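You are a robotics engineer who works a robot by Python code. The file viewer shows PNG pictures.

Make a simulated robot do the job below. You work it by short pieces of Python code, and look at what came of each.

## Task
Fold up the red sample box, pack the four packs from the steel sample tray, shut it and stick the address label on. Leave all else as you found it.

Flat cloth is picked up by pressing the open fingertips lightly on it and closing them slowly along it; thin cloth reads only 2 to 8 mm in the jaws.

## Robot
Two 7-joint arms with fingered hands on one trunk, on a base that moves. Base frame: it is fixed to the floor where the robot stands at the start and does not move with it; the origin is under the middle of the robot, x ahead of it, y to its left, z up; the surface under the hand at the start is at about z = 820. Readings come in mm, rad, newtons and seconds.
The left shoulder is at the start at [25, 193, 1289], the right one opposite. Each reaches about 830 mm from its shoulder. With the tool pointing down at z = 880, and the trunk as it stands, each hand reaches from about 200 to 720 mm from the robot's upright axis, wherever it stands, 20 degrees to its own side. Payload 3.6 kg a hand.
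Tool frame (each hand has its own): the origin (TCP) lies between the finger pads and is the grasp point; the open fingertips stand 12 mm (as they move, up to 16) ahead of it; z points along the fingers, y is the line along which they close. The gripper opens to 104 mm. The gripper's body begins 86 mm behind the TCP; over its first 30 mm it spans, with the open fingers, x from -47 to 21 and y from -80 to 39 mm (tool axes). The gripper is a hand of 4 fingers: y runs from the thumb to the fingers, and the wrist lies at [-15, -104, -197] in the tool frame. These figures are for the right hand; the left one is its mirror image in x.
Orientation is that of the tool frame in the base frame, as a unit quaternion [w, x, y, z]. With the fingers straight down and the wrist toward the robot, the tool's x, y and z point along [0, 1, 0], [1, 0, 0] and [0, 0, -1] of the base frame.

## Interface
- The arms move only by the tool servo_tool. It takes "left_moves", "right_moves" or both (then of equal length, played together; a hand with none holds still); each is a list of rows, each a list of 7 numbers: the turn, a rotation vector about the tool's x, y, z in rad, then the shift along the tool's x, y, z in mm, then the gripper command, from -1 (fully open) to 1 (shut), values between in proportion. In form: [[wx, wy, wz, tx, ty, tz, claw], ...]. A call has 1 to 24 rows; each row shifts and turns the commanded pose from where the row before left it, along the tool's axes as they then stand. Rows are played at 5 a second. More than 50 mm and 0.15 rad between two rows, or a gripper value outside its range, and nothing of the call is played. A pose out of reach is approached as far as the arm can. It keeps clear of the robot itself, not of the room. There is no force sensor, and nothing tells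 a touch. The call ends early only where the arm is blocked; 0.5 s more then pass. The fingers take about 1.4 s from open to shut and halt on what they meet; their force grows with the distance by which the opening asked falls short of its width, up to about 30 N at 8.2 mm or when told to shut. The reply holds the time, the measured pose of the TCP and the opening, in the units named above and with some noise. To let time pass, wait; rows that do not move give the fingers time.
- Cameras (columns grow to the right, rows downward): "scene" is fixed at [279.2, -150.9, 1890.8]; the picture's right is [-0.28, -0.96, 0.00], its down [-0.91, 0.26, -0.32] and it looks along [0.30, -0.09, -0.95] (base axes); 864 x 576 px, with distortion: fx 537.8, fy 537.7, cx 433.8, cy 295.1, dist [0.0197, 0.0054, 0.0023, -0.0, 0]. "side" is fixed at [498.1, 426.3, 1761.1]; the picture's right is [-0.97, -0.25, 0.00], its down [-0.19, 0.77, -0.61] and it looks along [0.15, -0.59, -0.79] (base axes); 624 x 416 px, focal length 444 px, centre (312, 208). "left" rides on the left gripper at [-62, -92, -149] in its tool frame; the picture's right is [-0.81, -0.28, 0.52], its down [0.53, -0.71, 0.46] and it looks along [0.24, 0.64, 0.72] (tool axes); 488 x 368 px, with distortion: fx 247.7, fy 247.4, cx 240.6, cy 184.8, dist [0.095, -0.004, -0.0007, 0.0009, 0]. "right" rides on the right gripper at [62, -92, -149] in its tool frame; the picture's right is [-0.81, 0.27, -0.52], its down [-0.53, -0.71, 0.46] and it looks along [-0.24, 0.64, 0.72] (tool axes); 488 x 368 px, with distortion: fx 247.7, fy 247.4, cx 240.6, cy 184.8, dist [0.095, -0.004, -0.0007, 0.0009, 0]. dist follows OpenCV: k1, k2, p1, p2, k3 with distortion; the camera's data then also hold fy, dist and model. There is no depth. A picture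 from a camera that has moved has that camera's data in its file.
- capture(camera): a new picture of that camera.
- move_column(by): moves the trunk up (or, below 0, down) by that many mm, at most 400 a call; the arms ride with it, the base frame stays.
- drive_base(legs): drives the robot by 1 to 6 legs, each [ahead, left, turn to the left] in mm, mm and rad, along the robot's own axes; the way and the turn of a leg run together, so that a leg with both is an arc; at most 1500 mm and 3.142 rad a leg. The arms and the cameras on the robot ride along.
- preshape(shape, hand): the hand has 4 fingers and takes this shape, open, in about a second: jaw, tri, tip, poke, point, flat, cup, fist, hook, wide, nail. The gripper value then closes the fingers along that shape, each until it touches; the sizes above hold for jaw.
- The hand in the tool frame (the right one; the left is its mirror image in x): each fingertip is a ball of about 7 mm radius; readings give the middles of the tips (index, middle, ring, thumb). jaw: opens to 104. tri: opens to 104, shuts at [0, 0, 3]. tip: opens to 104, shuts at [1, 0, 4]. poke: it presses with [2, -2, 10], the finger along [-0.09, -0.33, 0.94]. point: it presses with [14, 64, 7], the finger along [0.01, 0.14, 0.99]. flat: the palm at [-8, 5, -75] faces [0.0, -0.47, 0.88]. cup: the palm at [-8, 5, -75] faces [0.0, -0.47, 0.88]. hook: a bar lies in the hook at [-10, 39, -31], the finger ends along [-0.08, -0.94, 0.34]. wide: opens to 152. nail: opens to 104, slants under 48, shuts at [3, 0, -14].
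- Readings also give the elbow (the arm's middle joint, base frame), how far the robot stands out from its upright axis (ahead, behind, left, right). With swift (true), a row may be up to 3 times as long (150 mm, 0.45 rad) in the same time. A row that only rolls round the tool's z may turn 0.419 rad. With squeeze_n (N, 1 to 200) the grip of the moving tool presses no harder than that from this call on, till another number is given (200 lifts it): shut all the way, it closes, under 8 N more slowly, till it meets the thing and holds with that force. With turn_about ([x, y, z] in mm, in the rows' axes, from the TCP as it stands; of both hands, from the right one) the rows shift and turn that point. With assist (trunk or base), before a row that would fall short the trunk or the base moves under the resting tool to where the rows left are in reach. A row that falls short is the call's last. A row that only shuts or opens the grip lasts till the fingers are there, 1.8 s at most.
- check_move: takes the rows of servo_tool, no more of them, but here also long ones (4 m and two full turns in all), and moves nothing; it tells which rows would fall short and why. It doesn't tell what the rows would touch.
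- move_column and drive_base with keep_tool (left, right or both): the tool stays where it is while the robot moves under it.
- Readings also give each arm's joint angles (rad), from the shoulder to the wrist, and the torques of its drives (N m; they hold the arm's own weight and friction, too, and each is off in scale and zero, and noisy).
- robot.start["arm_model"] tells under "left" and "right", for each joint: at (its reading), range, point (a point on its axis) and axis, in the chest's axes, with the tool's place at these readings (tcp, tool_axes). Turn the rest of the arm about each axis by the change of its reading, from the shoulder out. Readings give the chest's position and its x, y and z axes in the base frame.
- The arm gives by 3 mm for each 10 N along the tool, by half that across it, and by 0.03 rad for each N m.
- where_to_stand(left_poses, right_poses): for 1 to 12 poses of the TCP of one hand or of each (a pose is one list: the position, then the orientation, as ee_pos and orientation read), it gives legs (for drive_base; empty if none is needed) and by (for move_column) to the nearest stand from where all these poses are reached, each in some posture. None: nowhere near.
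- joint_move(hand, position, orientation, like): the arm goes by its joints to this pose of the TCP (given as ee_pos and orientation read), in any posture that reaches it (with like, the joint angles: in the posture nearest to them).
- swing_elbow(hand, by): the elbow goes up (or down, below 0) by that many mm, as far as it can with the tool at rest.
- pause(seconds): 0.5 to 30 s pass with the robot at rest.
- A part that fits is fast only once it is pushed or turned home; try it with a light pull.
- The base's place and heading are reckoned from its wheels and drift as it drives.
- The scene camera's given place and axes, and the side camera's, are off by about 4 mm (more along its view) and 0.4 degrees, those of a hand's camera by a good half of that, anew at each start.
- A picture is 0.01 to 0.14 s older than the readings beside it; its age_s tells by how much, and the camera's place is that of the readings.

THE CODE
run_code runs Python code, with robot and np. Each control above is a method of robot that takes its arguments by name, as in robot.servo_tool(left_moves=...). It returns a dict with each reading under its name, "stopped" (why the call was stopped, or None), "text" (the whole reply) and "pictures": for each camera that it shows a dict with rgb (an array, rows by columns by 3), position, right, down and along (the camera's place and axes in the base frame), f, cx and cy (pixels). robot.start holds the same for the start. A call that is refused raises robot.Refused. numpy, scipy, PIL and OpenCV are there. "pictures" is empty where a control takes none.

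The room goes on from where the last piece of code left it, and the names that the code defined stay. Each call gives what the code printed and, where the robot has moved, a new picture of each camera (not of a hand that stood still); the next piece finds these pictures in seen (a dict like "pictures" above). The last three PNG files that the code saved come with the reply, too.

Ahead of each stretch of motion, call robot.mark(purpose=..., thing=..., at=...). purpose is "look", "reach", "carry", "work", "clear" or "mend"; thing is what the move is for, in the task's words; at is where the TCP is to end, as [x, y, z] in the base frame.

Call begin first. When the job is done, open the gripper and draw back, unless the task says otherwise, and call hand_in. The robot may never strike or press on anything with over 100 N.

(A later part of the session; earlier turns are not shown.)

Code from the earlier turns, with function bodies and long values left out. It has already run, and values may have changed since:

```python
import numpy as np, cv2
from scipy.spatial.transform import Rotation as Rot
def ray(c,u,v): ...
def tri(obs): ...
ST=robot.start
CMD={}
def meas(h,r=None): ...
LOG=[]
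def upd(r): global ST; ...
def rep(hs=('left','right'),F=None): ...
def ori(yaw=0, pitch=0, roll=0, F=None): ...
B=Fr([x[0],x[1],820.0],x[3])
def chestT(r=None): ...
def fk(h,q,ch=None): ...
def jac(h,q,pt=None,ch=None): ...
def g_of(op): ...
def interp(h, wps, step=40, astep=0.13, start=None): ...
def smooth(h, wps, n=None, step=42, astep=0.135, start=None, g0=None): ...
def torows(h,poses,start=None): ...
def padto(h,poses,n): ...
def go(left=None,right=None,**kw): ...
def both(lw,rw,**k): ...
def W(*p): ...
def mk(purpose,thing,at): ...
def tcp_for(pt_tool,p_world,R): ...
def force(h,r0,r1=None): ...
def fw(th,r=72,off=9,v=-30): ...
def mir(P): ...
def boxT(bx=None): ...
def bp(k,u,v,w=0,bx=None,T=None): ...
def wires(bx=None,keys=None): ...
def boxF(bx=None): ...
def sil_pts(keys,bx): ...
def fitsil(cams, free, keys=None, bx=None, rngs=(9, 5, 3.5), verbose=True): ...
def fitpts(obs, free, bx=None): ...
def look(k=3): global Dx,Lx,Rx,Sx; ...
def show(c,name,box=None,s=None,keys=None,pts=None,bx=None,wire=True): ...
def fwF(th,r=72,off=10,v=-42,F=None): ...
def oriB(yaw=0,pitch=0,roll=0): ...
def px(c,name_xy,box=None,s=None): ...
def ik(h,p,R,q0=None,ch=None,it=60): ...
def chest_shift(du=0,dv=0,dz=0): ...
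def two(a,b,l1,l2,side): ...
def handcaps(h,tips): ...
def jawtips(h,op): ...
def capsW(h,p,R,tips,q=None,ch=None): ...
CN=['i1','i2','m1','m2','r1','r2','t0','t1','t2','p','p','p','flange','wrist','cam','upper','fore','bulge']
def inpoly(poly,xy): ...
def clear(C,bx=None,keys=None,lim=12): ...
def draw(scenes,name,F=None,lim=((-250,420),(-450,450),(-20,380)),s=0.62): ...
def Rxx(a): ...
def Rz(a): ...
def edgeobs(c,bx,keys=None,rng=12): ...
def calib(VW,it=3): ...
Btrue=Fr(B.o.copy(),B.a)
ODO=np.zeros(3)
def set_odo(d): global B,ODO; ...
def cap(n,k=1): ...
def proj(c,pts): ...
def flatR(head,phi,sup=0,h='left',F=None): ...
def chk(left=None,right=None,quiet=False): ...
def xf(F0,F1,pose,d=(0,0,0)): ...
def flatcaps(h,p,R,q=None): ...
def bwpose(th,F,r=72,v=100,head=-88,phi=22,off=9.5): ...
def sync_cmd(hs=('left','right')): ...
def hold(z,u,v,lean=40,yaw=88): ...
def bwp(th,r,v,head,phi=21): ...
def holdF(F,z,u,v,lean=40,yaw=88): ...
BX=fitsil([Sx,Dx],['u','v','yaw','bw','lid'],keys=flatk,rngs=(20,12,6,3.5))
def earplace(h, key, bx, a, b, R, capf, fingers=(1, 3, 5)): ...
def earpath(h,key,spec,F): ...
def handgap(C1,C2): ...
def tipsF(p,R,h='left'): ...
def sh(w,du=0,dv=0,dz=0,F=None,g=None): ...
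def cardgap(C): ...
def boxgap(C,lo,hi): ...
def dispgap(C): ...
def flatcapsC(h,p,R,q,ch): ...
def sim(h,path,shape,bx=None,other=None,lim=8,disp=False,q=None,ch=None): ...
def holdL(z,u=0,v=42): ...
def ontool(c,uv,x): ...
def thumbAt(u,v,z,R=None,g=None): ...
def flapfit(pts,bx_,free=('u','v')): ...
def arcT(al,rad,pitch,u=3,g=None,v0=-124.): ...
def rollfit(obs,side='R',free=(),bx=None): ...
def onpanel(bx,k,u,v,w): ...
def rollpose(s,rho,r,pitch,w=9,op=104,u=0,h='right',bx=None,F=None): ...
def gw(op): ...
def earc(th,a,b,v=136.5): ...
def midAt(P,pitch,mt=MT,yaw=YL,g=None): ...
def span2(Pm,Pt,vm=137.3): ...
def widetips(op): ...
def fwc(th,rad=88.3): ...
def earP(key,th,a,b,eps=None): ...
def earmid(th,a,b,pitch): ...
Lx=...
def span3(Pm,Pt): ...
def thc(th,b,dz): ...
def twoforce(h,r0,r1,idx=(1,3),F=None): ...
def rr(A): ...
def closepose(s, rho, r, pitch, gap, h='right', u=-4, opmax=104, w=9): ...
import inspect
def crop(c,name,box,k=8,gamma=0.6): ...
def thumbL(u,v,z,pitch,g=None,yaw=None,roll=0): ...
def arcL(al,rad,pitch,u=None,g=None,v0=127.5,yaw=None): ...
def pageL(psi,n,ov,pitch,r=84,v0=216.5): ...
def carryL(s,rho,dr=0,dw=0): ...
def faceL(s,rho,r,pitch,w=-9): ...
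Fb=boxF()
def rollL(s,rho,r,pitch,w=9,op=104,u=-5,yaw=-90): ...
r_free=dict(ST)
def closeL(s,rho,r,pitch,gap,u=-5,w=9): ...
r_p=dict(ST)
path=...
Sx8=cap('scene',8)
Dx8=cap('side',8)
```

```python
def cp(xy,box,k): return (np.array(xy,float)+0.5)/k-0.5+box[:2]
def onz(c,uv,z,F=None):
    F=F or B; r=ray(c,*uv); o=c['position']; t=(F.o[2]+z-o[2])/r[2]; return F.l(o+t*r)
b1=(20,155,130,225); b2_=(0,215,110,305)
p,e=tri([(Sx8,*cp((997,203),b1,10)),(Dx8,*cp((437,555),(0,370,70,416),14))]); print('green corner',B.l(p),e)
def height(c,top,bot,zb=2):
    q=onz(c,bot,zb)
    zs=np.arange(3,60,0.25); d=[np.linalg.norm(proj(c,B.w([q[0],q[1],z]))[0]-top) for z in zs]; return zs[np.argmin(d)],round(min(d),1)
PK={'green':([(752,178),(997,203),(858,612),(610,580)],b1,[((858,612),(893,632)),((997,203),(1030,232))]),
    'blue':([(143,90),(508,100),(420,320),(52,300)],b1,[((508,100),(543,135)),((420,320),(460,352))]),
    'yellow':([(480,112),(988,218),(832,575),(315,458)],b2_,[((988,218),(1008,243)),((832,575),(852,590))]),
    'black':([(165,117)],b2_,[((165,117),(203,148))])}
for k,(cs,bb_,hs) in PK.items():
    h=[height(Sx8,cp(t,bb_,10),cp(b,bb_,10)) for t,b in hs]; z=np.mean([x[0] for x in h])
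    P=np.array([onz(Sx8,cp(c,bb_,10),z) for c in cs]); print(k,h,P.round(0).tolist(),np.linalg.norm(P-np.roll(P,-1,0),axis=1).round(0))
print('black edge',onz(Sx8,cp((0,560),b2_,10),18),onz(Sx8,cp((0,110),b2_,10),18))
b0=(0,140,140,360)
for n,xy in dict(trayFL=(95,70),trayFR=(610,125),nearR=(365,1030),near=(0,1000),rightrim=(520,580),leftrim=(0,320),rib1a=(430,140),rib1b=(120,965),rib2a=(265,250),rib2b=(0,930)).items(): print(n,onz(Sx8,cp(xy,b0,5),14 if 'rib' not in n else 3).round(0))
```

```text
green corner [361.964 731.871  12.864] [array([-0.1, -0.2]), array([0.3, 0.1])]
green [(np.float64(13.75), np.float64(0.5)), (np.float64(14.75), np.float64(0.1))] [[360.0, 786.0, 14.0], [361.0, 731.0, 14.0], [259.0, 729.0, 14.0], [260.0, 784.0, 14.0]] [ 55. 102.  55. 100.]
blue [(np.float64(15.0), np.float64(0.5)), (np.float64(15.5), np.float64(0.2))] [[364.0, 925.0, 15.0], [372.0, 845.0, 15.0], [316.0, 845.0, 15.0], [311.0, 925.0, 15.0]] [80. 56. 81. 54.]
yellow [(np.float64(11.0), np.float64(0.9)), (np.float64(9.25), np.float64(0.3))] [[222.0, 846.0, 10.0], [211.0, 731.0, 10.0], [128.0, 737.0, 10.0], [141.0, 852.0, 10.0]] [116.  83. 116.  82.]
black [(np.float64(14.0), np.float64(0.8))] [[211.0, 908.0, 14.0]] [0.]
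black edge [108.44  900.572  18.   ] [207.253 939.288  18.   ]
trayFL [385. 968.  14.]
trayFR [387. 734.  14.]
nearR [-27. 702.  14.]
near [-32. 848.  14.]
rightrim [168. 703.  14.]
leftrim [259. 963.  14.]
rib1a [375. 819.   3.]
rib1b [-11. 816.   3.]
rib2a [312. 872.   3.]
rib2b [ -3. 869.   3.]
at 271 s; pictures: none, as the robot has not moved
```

```python
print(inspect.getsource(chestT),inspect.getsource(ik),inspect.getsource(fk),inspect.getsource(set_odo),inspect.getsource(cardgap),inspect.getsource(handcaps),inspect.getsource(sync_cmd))
print(ODO,B.o,B.R.round(3),Btrue.o,CN)
print({k:v for k,v in robot.start.items() if k in ('stands out','robot x, y, heading','chest position','trunk travel left (down, up)')})
last=None
for r_ in LOG:
    s=(r_.get('robot x, y, heading'),r_.get('trunk travel left (down, up)'))
    if s[0] and (last is None or abs(s[0][0]-last[0][0])>3 or abs(s[0][1]-last[0][1])>3 or abs(s[1][1]-last[1][1])>15):
        print(r_['time'],s,r_['stands out'],r_['chest position'],r_['chest axes'][0],r_.get('stopped')); last=s
crop(Dx,'d.png',(420,180,624,416),4,0.6)
```

```text
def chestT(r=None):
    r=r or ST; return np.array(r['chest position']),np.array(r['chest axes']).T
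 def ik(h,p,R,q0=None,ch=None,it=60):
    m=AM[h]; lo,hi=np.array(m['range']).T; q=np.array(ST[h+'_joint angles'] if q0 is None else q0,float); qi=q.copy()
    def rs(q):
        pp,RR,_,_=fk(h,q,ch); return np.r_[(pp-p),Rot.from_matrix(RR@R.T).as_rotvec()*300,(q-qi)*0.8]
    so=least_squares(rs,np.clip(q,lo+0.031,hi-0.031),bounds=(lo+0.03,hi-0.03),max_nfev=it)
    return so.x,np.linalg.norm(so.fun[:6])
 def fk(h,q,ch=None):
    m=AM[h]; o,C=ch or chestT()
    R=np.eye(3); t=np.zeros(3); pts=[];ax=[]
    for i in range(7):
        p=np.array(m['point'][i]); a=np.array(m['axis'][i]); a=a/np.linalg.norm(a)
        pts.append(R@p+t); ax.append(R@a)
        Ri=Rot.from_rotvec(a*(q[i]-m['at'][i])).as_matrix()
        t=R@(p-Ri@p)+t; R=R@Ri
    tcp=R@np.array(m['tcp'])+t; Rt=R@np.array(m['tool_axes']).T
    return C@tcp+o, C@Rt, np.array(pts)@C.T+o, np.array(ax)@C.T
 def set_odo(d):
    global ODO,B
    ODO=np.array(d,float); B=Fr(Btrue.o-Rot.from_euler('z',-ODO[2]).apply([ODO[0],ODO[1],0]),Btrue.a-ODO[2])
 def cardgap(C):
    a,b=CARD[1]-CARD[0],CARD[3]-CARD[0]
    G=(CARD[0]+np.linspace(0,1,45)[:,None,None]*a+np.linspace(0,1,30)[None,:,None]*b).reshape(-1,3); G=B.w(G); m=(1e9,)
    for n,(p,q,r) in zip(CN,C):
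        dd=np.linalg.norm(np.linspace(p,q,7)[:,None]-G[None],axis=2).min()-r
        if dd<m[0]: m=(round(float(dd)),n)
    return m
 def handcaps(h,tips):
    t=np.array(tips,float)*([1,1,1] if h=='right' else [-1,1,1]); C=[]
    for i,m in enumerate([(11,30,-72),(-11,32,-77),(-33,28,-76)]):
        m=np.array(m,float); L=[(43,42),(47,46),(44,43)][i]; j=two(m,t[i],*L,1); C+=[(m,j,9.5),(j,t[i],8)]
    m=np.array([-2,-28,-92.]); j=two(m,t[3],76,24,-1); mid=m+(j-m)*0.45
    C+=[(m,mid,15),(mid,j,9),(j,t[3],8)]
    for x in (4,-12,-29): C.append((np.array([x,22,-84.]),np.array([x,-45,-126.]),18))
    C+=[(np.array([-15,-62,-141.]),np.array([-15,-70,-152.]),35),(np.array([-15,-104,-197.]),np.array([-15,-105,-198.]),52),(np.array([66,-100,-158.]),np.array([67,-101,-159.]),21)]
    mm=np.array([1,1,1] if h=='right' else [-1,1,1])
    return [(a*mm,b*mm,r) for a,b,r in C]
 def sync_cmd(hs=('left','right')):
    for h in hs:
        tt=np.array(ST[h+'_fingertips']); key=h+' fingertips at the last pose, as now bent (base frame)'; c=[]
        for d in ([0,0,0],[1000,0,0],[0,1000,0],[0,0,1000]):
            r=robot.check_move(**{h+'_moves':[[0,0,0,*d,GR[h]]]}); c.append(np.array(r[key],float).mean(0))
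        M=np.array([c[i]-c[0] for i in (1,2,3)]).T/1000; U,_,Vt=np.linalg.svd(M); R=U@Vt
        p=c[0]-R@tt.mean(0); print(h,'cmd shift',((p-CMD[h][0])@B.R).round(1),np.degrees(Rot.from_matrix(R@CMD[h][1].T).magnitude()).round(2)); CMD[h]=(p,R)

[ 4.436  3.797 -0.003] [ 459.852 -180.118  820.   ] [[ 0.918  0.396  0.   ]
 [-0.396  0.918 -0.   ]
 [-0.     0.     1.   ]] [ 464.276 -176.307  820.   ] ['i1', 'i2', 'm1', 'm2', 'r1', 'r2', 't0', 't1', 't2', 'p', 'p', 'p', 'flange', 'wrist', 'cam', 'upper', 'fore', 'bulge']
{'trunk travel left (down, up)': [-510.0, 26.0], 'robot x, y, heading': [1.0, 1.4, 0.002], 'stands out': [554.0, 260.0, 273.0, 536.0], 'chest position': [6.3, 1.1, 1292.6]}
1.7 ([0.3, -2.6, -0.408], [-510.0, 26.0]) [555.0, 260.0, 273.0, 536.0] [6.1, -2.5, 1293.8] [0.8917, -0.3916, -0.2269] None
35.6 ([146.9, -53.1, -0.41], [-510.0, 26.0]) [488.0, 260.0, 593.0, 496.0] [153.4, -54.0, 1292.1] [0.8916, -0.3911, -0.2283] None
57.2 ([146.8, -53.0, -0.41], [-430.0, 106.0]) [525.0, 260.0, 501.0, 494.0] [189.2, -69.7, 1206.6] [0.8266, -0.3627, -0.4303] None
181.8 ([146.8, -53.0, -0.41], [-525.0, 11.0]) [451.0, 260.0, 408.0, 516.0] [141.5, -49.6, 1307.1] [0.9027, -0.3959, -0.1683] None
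at 271 s; pictures: d.png
```

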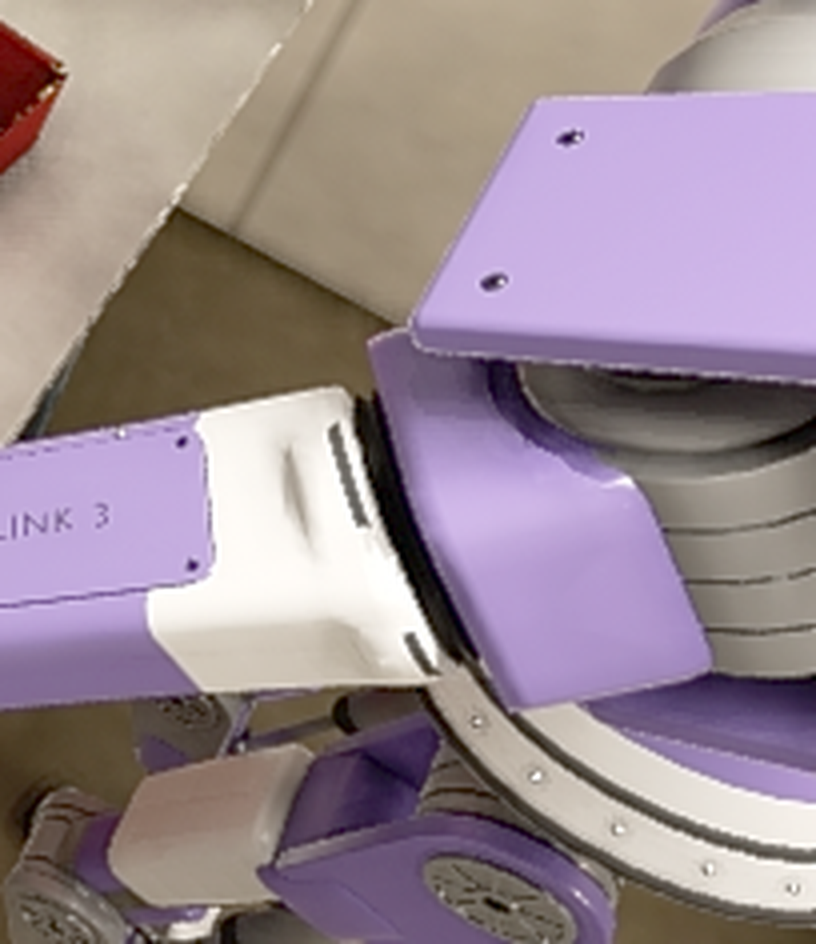

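```python
crop(Sx8,'t.png',(0,360,432,576),2,0.5)
crop(Dx8,'t2.png',(300,200,520,416),4,0.5)
def chest_at(u,v,hd,dz=0):
    # chest pose for a stand given in B; dz: trunk lowered (uses the two measured trunk states)
    bx_,by_,bh=ST['robot x, y, heading']; o,C=chestT()
    Rb=Rot.from_euler('z',bh).as_matrix(); ol=Rb.T@(o-[bx_,by_,0]); Cl=Rb.T@C
    if dz:
        k=dz/100.5; ol=ol+np.array([51.5*k,0,-100.5*k]); Cl=Rot.from_euler('y',np.radians(15.8*k)).as_matrix()@Cl
    Rn=Rot.from_euler('z',B.a+np.radians(hd)).as_matrix(); p=B.w([u,v,0]); p[2]=0
    return p+Rn@ol,Rn@Cl
print(B.l(np.array([*ST['robot x, y, heading'][:2],820])),np.degrees(ST['robot x, y, heading'][2]-B.a))
T_={'blue':([341,885,10],-4,0),'green':([310,757,10],0,0),'yellow':([175,791,8],-6,0),'black':([120,927,10],86,0),'boxback':([65,230,20],0,10),'boxfront':([15,190,20],0,0),'boxhigh':([20,230,130],0,0)}
for st in [(-330,520,-28),(-330,520,-15),(-320,560,-20),(-320,560,-10),(-310,580,0)]:
    ch=chest_at(*st); print(st)
    for k,(p,yaw,pit) in T_.items():
        q,e=ik('left',B.w(p),ori(yaw,pit),q0=[0.6,0.6,-0.8,1.5,0.5,-1.2,0.8],ch=ch,it=200); print('   ',k,np.round(q,2),round(e,1),B.l(fk('left',q,ch)[2][3]).round(0))
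```

```text
[-337.836   -7.246    0.   ] -0.14659092248660982
(-330, 520, -28)
    blue [ 0.55  0.92 -0.24  0.68  1.2  -0.61 -0.29] 0.0 [-26. 855. 314.]
    green [ 0.46  1.01 -0.56  1.25  0.64 -0.69  0.77] 0.0 [-41. 875. 318.]
    yellow [-0.36  0.95  0.11  1.75  0.49 -0.7   0.73] 0.0 [-164.  942.  315.]
    black [-0.15  0.61  0.36  1.66  0.04 -1.65  1.73] 0.0 [-185.  877.  239.]
    boxback [ 0.8  -0.16 -1.15  1.04 -0.31 -1.48  1.61] 0.0 [-98. 529. 246.]
    boxfront [ 0.85 -0.31 -1.12  0.88 -0.16 -1.47  1.59] 0.0 [-115.  489.  269.]
    boxhigh [ 0.87 -0.14 -1.05  1.44 -0.12 -1.87  1.43] 0.0 [-79. 526. 260.]
(-330, 520, -15)
    blue [ 1.06  0.6  -0.34  0.2   1.09 -0.59 -0.64] 7.6 [ -9. 808. 341.]
    green [ 0.79  0.7  -0.7   1.02  0.62 -0.74  0.51] 0.0 [-62. 843. 293.]
    yellow [ 0.31  1.08 -0.63  1.63  0.51 -0.67  0.84] 0.0 [-153.  950.  327.]
    black [ 0.21  0.8  -0.2   1.53  0.19 -1.65  1.89] 0.0 [-174.  907.  264.]
    boxback [ 0.96 -0.37 -1.51  0.79 -0.04 -1.35  1.72] 0.1 [-111.  517.  289.]
    boxfront [ 1.01 -0.37 -1.57  0.89  0.21 -1.38  1.73] 25.0 [-103.  514.  298.]
    boxhigh [ 0.89 -0.34 -1.15  1.26 -0.12 -1.75  1.38] 0.0 [-112.  529.  277.]
(-320, 560, -20)
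    blue [ 0.74  0.81 -0.5   0.76  1.02 -0.62 -0.06] 0.0 [-33. 892. 308.]
    green [ 0.66  0.78 -0.66  1.21  0.51 -0.81  0.72] 0.0 [-47. 887. 289.]
    yellow [ 0.16  1.1  -0.55  1.76  0.36 -0.75  1.05] 0.0 [-127.  986.  330.]
    black [ 0.06  0.7  -0.02  1.67  0.09 -1.74  1.89] 0.0 [-170.  927.  244.]
    boxback [ 1.02 -0.37 -1.57  0.75  0.06 -1.35  1.79] 15.1 [-93. 534. 300.]
    boxfront [ 1.05 -0.37 -1.57  0.85  0.26 -1.37  1.78] 40.6 [-88. 532. 306.]
    boxhigh [ 1.01 -0.37 -1.22  1.11  0.02 -1.73  1.52] 0.0 [-87. 534. 305.]
(-320, 560, -10)
    blue [ 1.11  0.47 -0.44  0.22  1.   -0.58 -0.5 ] 0.5 [-11. 833. 338.]
    green [ 0.86  0.55 -0.76  1.    0.51 -0.79  0.56] 0.0 [-59. 859. 284.]
    yellow [ 0.43  0.91 -0.68  1.65  0.44 -0.82  0.78] 0.0 [-159.  967.  291.]
    black [ 0.35  0.69 -0.34  1.55  0.1  -1.73  1.89] 0.0 [-171.  925.  246.]
    boxback [ 0.95 -0.37 -1.57  0.9  -0.03 -1.32  1.71] 45.4 [-105.  576.  286.]
    boxfront [ 0.97 -0.37 -1.57  0.99  0.15 -1.34  1.7 ] 72.1 [-102.  576.  288.]
    boxhigh [ 1.22 -0.37 -1.57  1.18  0.41 -1.61  1.71] 28.3 [-60. 568. 345.]
(-310, 580, 0)
    blue [ 1.18  0.27 -0.6   0.2   0.97 -0.54 -0.42] 13.5 [-27. 841. 342.]
    green [ 0.99  0.3  -0.85  0.81  0.48 -0.76  0.49] 0.0 [-63. 844. 289.]
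    yellow [ 0.6   0.7  -0.81  1.57  0.42 -0.89  0.64] 0.0 [-173.  958.  263.]
    black [ 0.54  0.53 -0.53  1.46  0.01 -1.75  1.84] 0.0 [-174.  919.  235.]
    boxback [ 0.84 -0.37 -1.57  1.04 -0.16 -1.26  1.62] 89.2 [-125.  633.  264.]
    boxfront [ 0.83 -0.37 -1.57  1.12  0.   -1.28  1.61] 116.9 [-127.  633.  263.]
    boxhigh [ 1.1  -0.37 -1.57  1.33  0.29 -1.54  1.63] 79.7 [-73. 633. 318.]
at 271 s; pictures: t.png, t2.png
```

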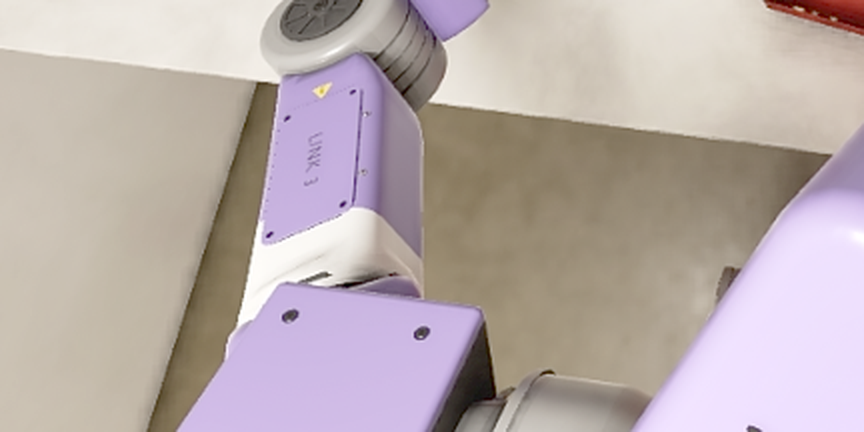

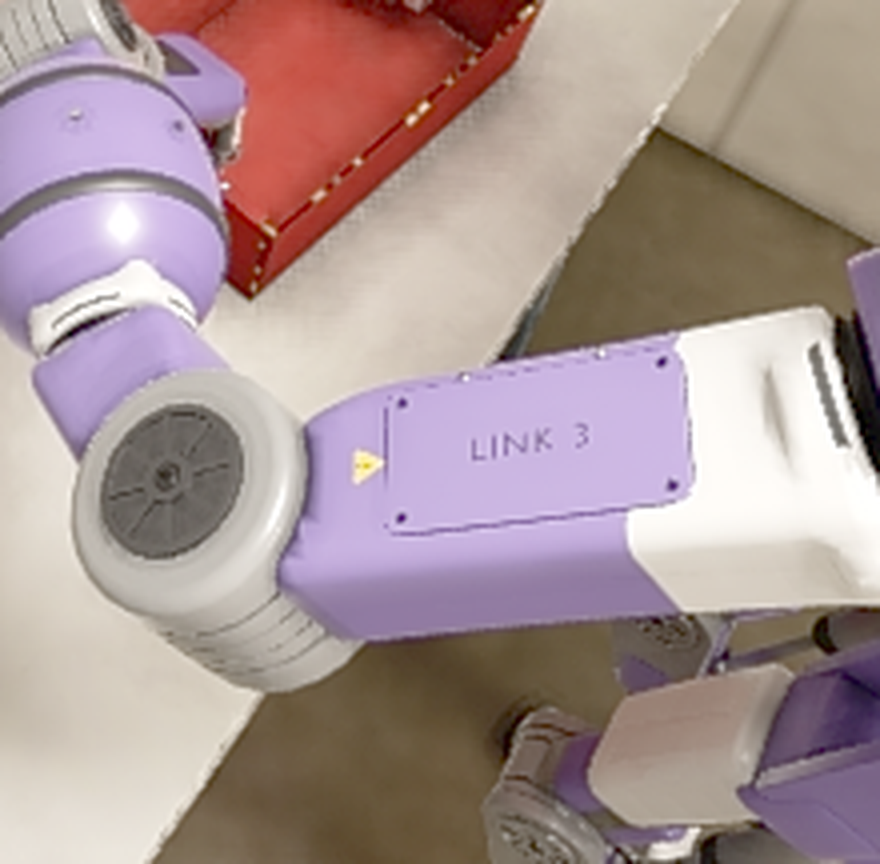

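```python
BX.update(efL=90,ebL=90,efR=90,ebR=90)
b2=fitsil([Sx8,Dx8],['u','v','yaw','bw'],['base','bw','lid','tuck','dL','dR','fw'],BX)
BX.update({k:b2[k] for k in ('u','v','yaw','bw')}); Fb=boxF()
rep(['left','right'],Fb)
REL={h:(Fb.l(meas(h)[0]),Fb.R.T@meas(h)[1]) for h in ('left','right')}
def boxpose(u,v,yaw,dz=0):
    R_=B.R@Rot.from_euler('z',yaw,degrees=True).as_matrix(); o=B.w([u,v,dz])
    return {h:(o+R_@REL[h][0],R_@REL[h][1],1) for h in REL}
a=boxpose(BX['u'],BX['v'],BX['yaw'],2); b=boxpose(BX['u']-8,BX['v'],BX['yaw']+2,13); c=boxpose(42,BX['v']+5,0,15)
P=both([a['left'],b['left'],c['left']],[a['right'],b['right'],c['right']],step=14)
print(len(P['left'])); chk(**P)
```

```text
{'u': (75.6, 0.4), 'v': (-58.3, 0.5), 'yaw': (-8.8, 0.1), 'bw': (86.2, 0.1)} n [110, 116] rms 0.62
left tcp [ -5.8 127.   35.2] err [2.4 0.8 5.7] rot [-0.4 -0.1  0.1] open 8.9 jaw
   tips [[-15.8, 117.6, 31.5], [4.8, 116.3, 30.3], [21.3, 116.2, 35.0], [-7.4, 134.9, 35.4]] tool [[-10.0, 9.7, 2.6], [10.6, 11.3, 3.7], [27.1, 10.9, -1.0], [-1.5, -7.9, 0.7]]
   q [1.037, 0.552, -1.237, 1.37, 1.485, -1.105, -1.1] tau [9.84, 1.85, 0.88, 1.89, -0.69, 0.23, -0.07] elb [-233.  349.  311.]
right tcp [  -5.3 -126.6   24.1] err [ 0.7 -0.3  4.6] rot [ 0.3 -0.2  0.2] open 8.8 jaw
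   tips [[-12.0, -116.7, 18.9], [4.6, -115.9, 18.3], [23.5, -116.0, 24.5], [-5.8, -134.2, 24.2]] tool [[6.8, 10.6, 3.4], [-9.8, 11.6, 3.9], [-28.7, 10.6, -2.1], [0.4, -7.5, 1.2]]
   q [0.538, 0.628, -0.581, 1.611, 1.107, -1.318, -0.974] tau [7.95, 5.5, 2.35, 2.27, -0.17, -0.43, 0.06] elb [-233. -351.  249.]
t 271.1 base [146.8, -52.9, -0.41] chest [139.8, -47.8, 1307.3] [0.903, -0.3959, -0.1667]
6
every row is in reach
at 271 s; pictures: scene, side
```

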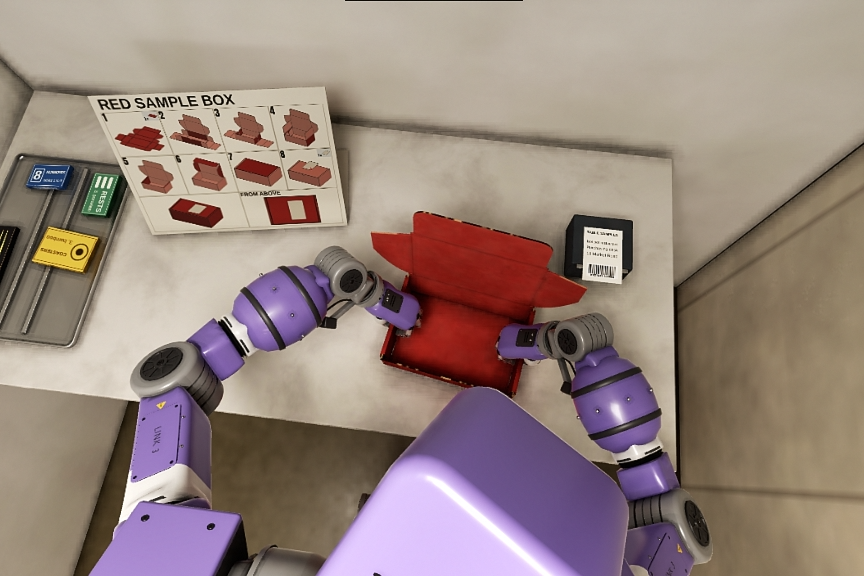

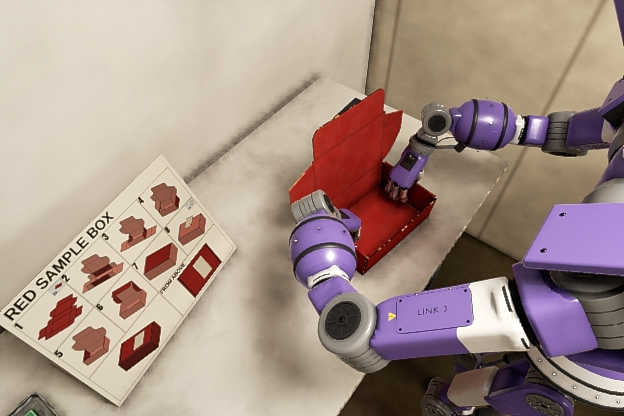

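```python
tgt=boxpose(42,308,0,0)
mk('carry','red sample box',tgt['left'][0])
r=go(**P)
dv=308-(BX['v']+5)
r=upd(robot.drive_base(legs=[[0,float(dv),0]])); print(r['text'].split('\n')[0],r['stopped'],r['robot x, y, heading'])
sync_cmd()
rep(['left','right'])
look()
pl,pr=B.l(meas('left')[0]),B.l(meas('right')[0]); print(pl,pr)
mid=(pl+pr)/2; 
BX.update(u=mid[0]+5.5,v=mid[1],yaw=np.degrees(np.arctan2(-(pl-pr)[0],(pl-pr)[1]))-0.1,z=1.5+mid[2]-29.65); print(BX['u'],BX['v'],BX['yaw'],BX['z'])
show(Sx,'s.png',(150,150,450,420)); show(Dx,'d.png',(130,150,430,416))
```

```text
time: 276.6 None [290.8, 279.6, -0.412]
left cmd shift [  0.9 358.2   0. ] 0.58
right cmd shift [  0.4 359.5   0.9] 0.25
left tcp [ 38.8 432.2  50.8] err [1.7 0.2 0.6] rot [-0.  -0.1 -0.1] open 8.2 jaw
   tips [[30.7, 422.5, 45.6], [48.6, 421.2, 47.0], [65.4, 421.9, 49.7], [36.7, 439.3, 51.1]] tool [[-8.1, 10.2, 4.1], [9.8, 11.3, 2.7], [26.6, 10.3, 0.2], [-2.1, -7.1, 0.4]]
   q [0.953, 0.721, -1.236, 1.714, 1.333, -1.018, -0.759] tau [13.24, 4.41, 5.96, 3.58, -0.13, -0.17, 0.16] elb [-135.  729.  309.]
right tcp [ 38.7 178.7  39.4] err [ 1.6 -1.  -0.6] rot [-0.  -0.1 -0.1] open 8.7 jaw
   tips [[33.6, 188.9, 34.2], [49.6, 188.6, 34.8], [66.1, 190.3, 39.2], [38.3, 171.1, 39.5]] tool [[5.2, 10.9, 3.4], [-10.8, 10.6, 3.0], [-27.3, 11.7, -1.6], [0.4, -7.5, 1.2]]
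   q [0.548, 0.663, -0.6, 1.679, 1.164, -1.386, -1.063] tau [11.06, 7.29, 5.5, 4.1, 0.06, -0.11, -0.04] elb [-211.  -19.  255.]
t 276.6 base [290.8, 279.6, -0.412] chest [285.5, 277.9, 1305.5] [0.9027, -0.3956, -0.1692]
[ 38.774 432.161  50.8  ] [ 38.711 178.686  39.4  ]
44.242408082076196 305.423193648417 -0.11418763474922361 16.949999999999967
at 277 s; pictures: scene, right, left, side, s.png, d.png
```

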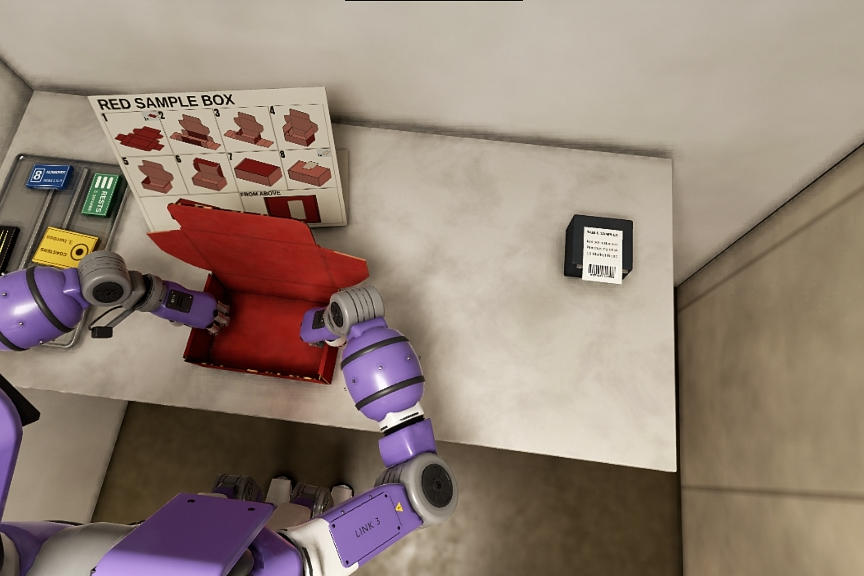

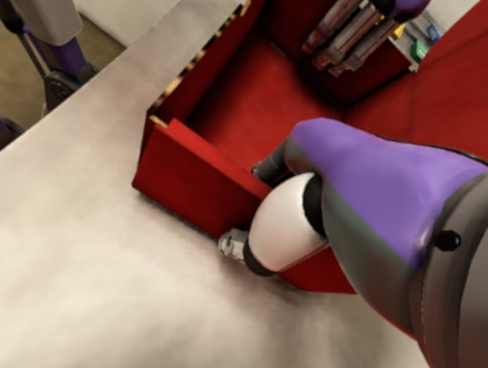

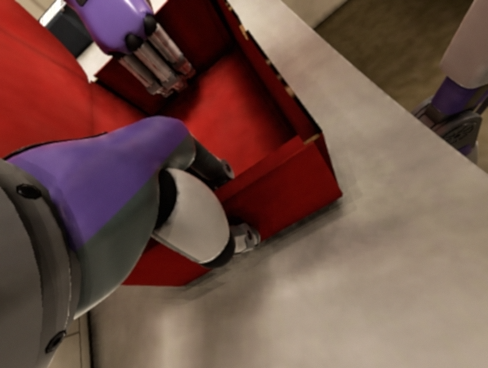

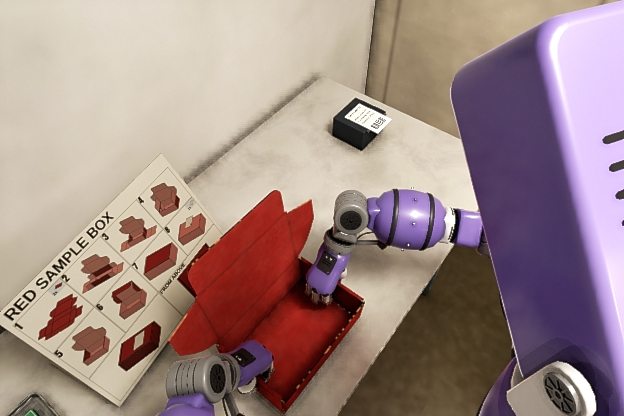

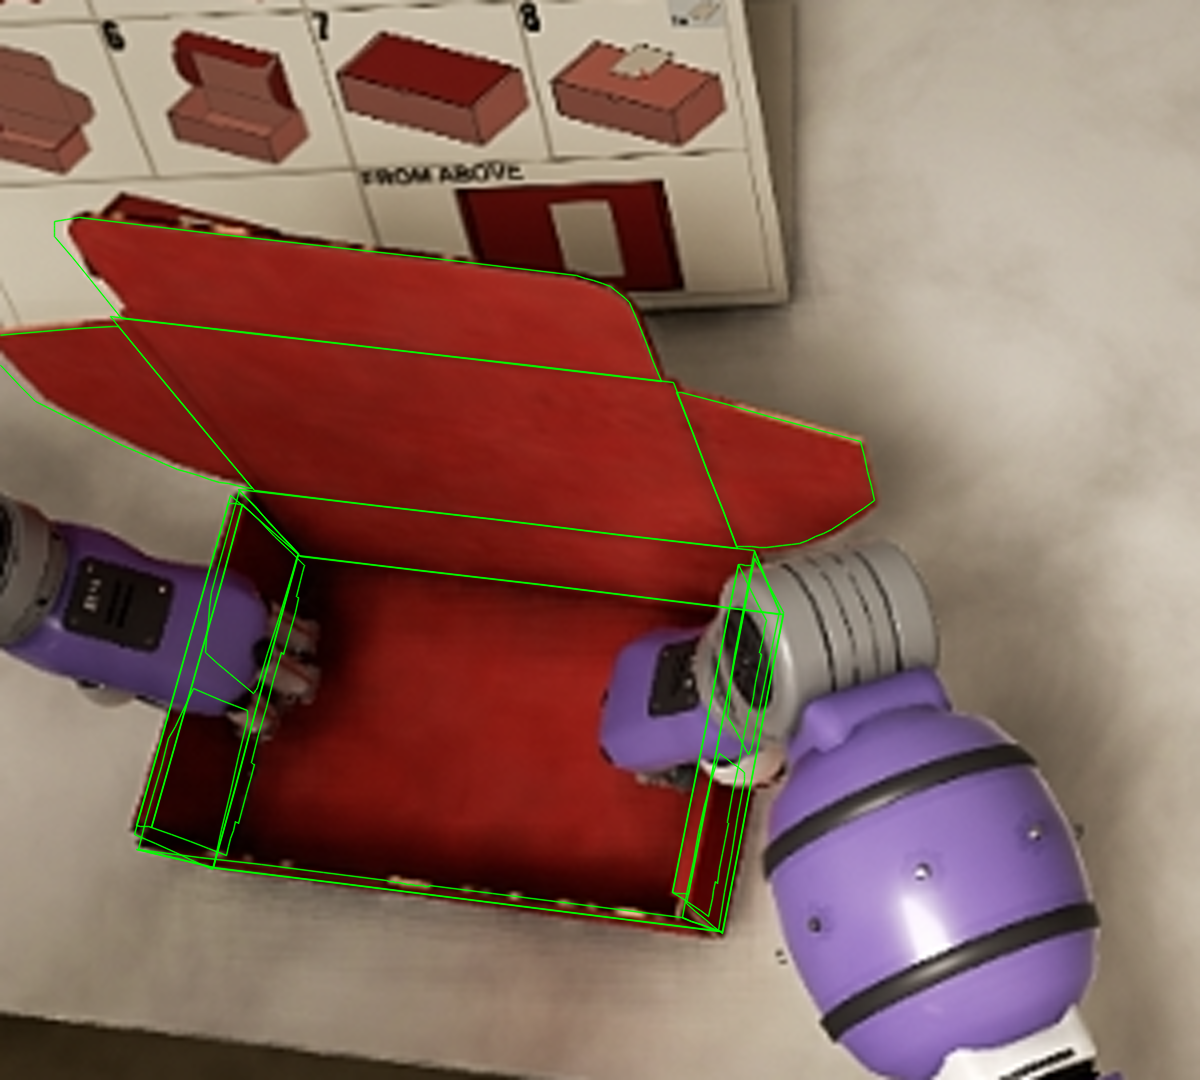

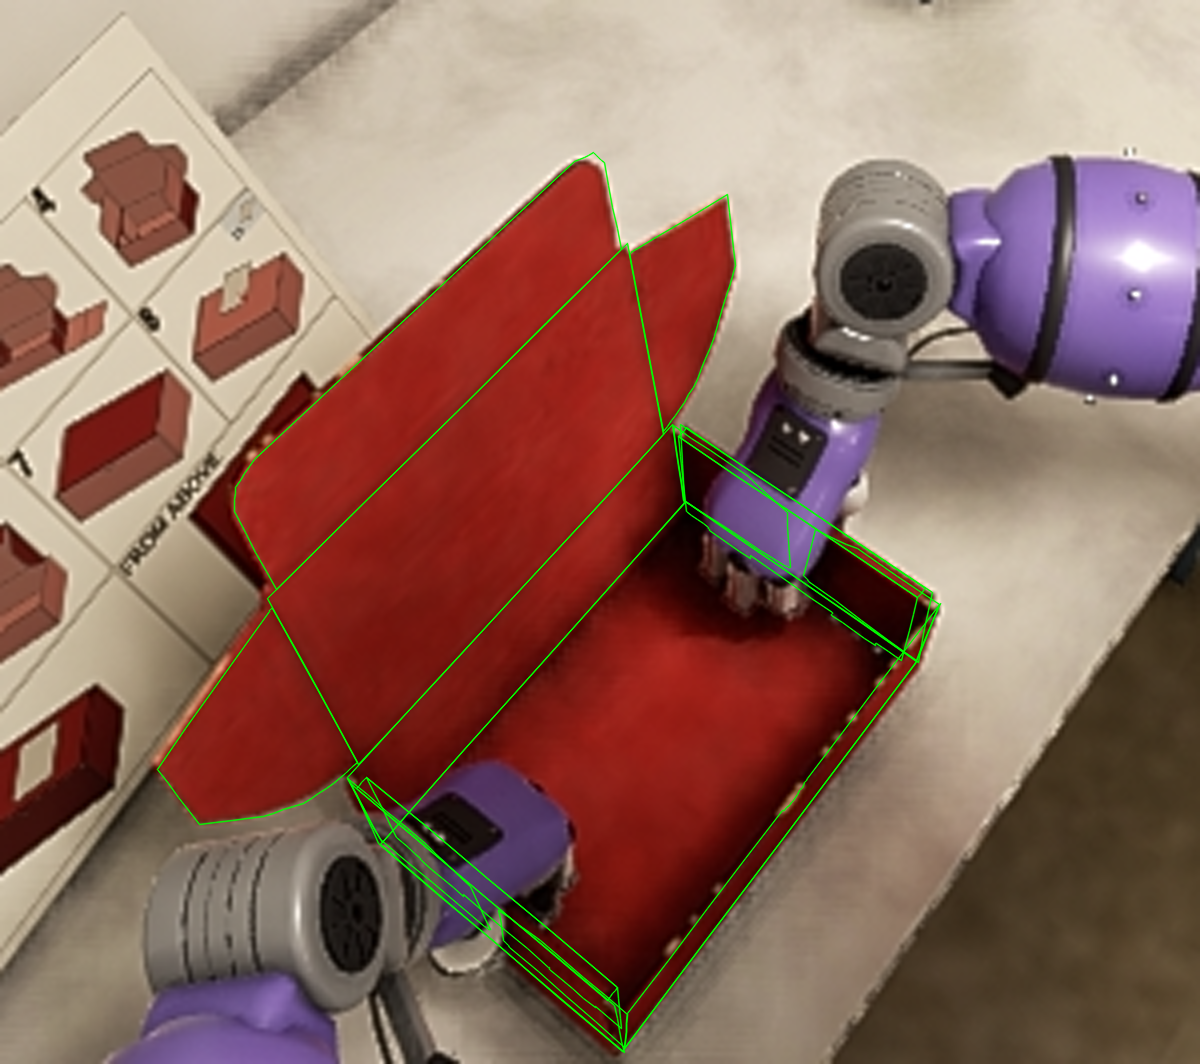

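```python
def dn(h,dz,g_,dv=0): return (CMD[h][0]+B.R@[0,dv,dz],CMD[h][1],g_)
mk('carry','red sample box',CMD['left'][0]-[0,0,16])
Lp=[dn('left',z,1) for z in (-6,-12,-16)]; Rp=[dn('right',z,1) for z in (-6,-12,-15.5)]
r=go(left=Lp,right=Rp)
mk('clear','red sample box',CMD['left'][0])
g30=g_of(34)
r=go(left=[dn('left',0.5,g30)]*3,right=[dn('right',0.5,g30)]*3,squeeze_n=200)
rep(['left','right'])
look()
BX.update(z=1.5)
crop(Sx,'s.png',(170,250,370,400),6,0.55)
crop(Lx,'l.png',(60,0,360,230),4,0.5)
crop(Rx,'r.png',(120,0,440,230),4,0.5)
```

```text
left tcp [ 37.  431.9  34.3] err [-0.1 -0.  -0.4] rot [-0.  0.  0.] open 34.4 jaw
   tips [[31.2, 408.4, 27.9], [47.8, 408.8, 27.5], [63.7, 408.0, 31.5], [36.9, 456.3, 34.1]] tool [[-5.8, 24.1, 3.8], [10.7, 23.7, 4.3], [26.7, 24.1, 0.4], [-0.1, -24.2, 2.8]]
   q [0.932, 0.705, -1.243, 1.679, 1.321, -0.993, -0.782] tau [12.06, 1.58, 5.67, 5.07, 0.38, 0.35, 0.11] elb [-138.  725.  305.]
right tcp [ 37.4 179.3  23.8] err [ 0.4 -0.4 -1.2] rot [-0.  -0.1  0. ] open 33.9 jaw
   tips [[31.4, 201.9, 15.9], [48.7, 201.3, 16.6], [64.5, 202.9, 19.7], [37.1, 154.4, 25.5]] tool [[6.2, 23.5, 4.0], [-11.1, 22.9, 3.5], [-26.9, 24.1, 0.3], [0.2, -24.9, 2.5]]
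   q [0.539, 0.649, -0.609, 1.641, 1.154, -1.358, -1.093] tau [12.02, 5.68, 4.87, 4.91, 0.65, 0.16, 0.03] elb [-210.  -16.  253.]
t 279.8 base [290.9, 279.9, -0.412] chest [284.6, 279.8, 1306.1] [0.9027, -0.3956, -0.1692]
at 280 s; pictures: scene, right, left, side, s.png, l.png, r.png
```

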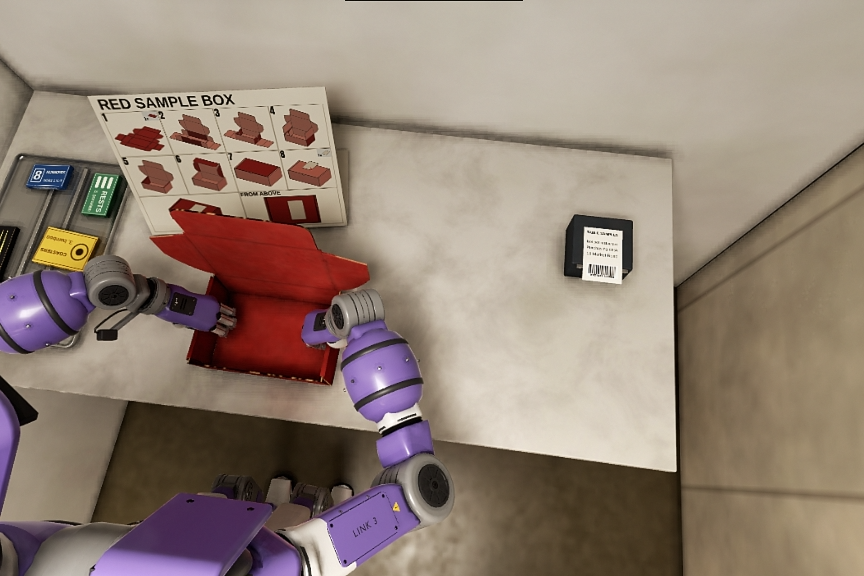

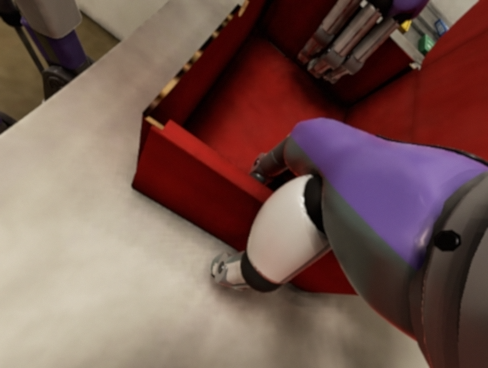

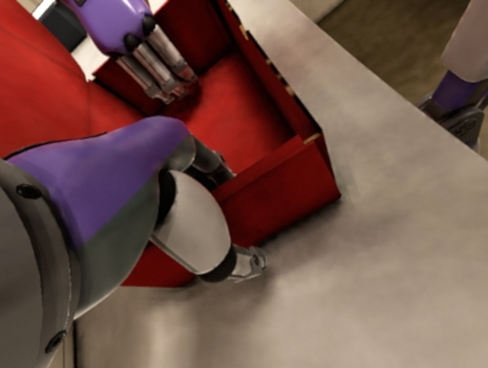

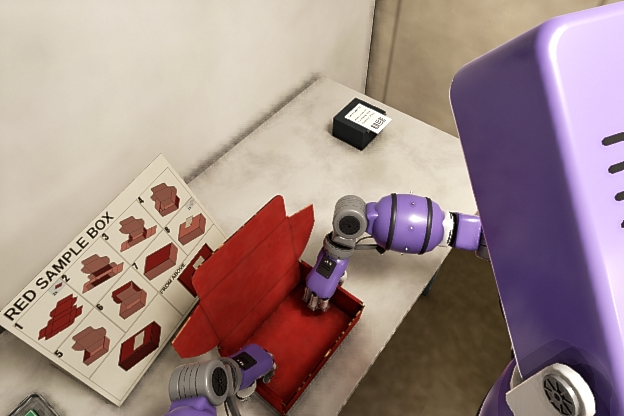

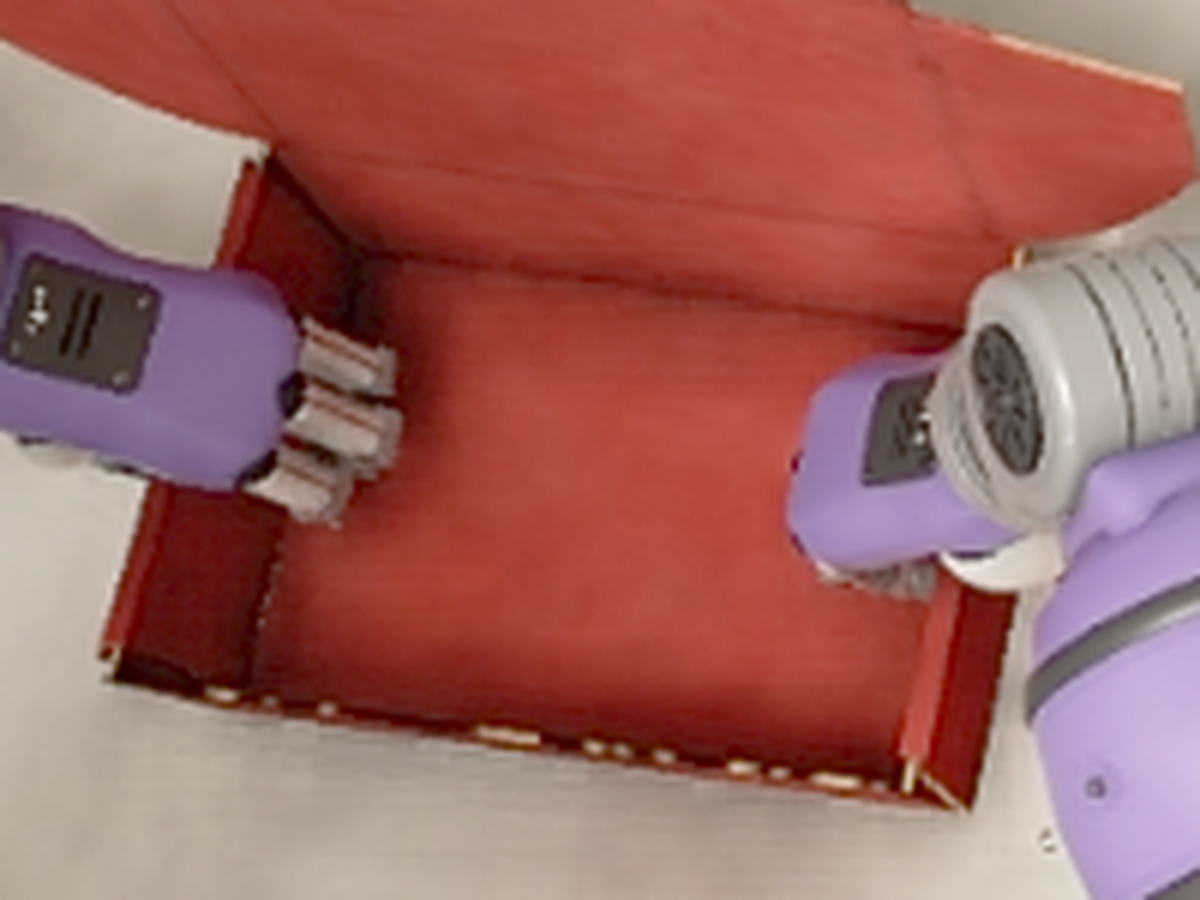

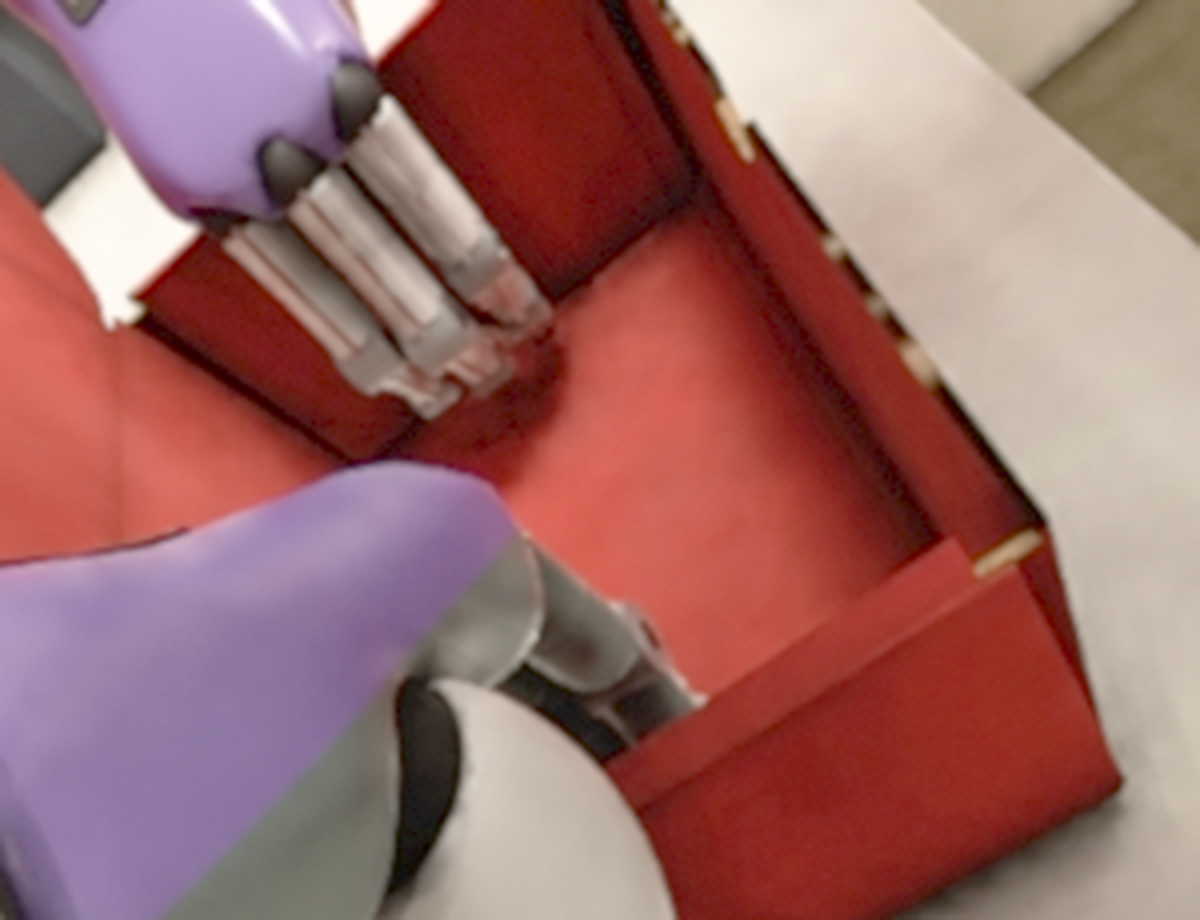

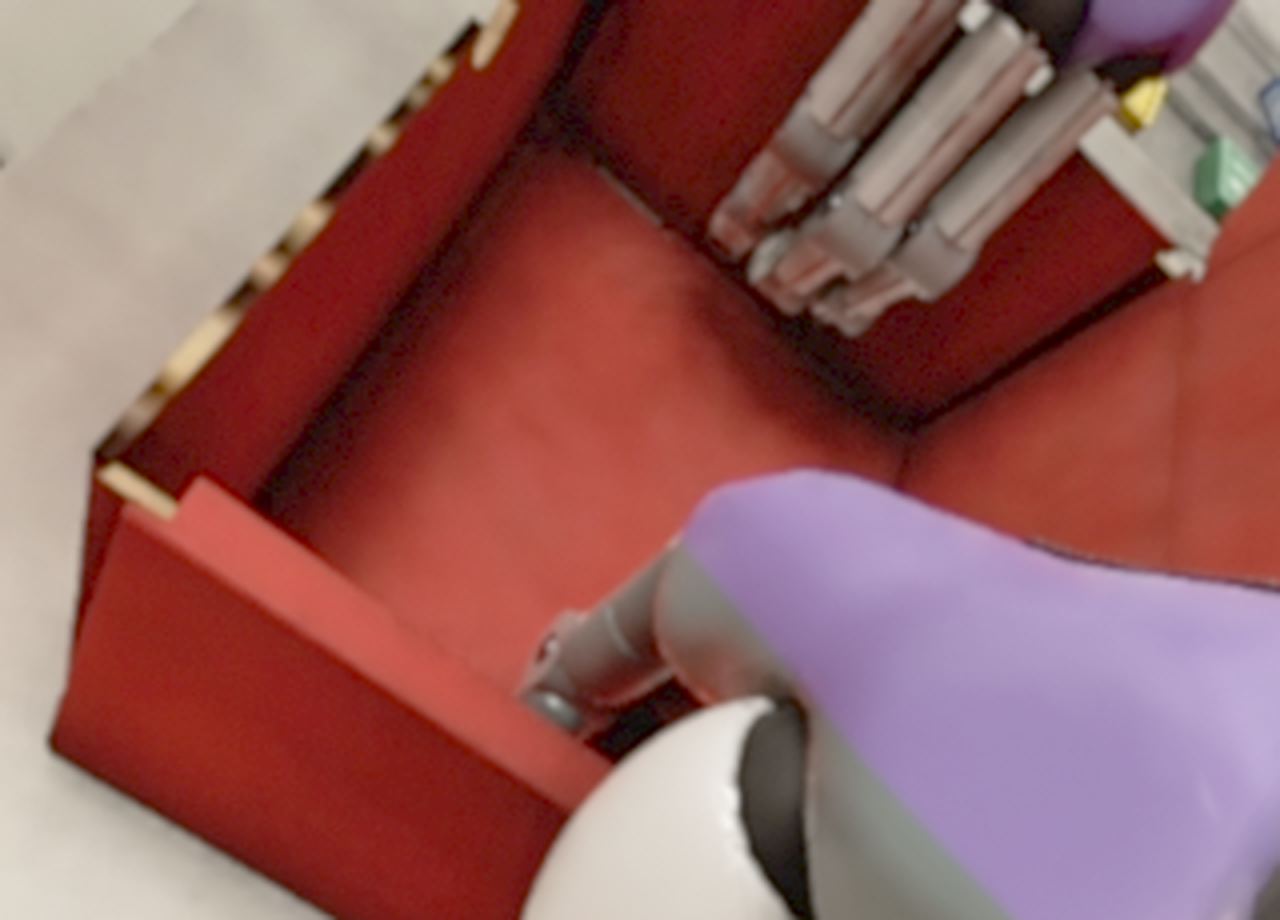

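```python
b2=fitsil([Sx,Dx],['u','v','yaw','bw'],['base','bw','lid','tuck','dL','dR','fw','sL','sR'],BX)
BX.update({k:b2[k] for k in ('u','v','yaw','bw')}); Fb=boxF()
def overlay(c,name,box,k,keys=None,pts=None,gamma=0.5,bx=None):
    cc=dict(c); cc['rgb']=(255*(c['rgb']/255.)**gamma).astype(np.uint8); return show(cc,name,box,k,keys,pts,bx)
overlay(Rx,'r.png',(230,0,400,130),7,['iL','base'])
overlay(Lx,'l.png',(110,10,260,130),8,['iR','base'])
overlay(Sx,'s.png',(180,265,250,375),9,['iL','base'])
```

```text
{'u': (43.4, 0.4), 'v': (305.6, 0.4), 'yaw': (-0.7, 0.1), 'bw': (86.0, 0.1)} n [90, 119] rms 0.57
at 280 s; pictures: r.png, l.png, s.png
```

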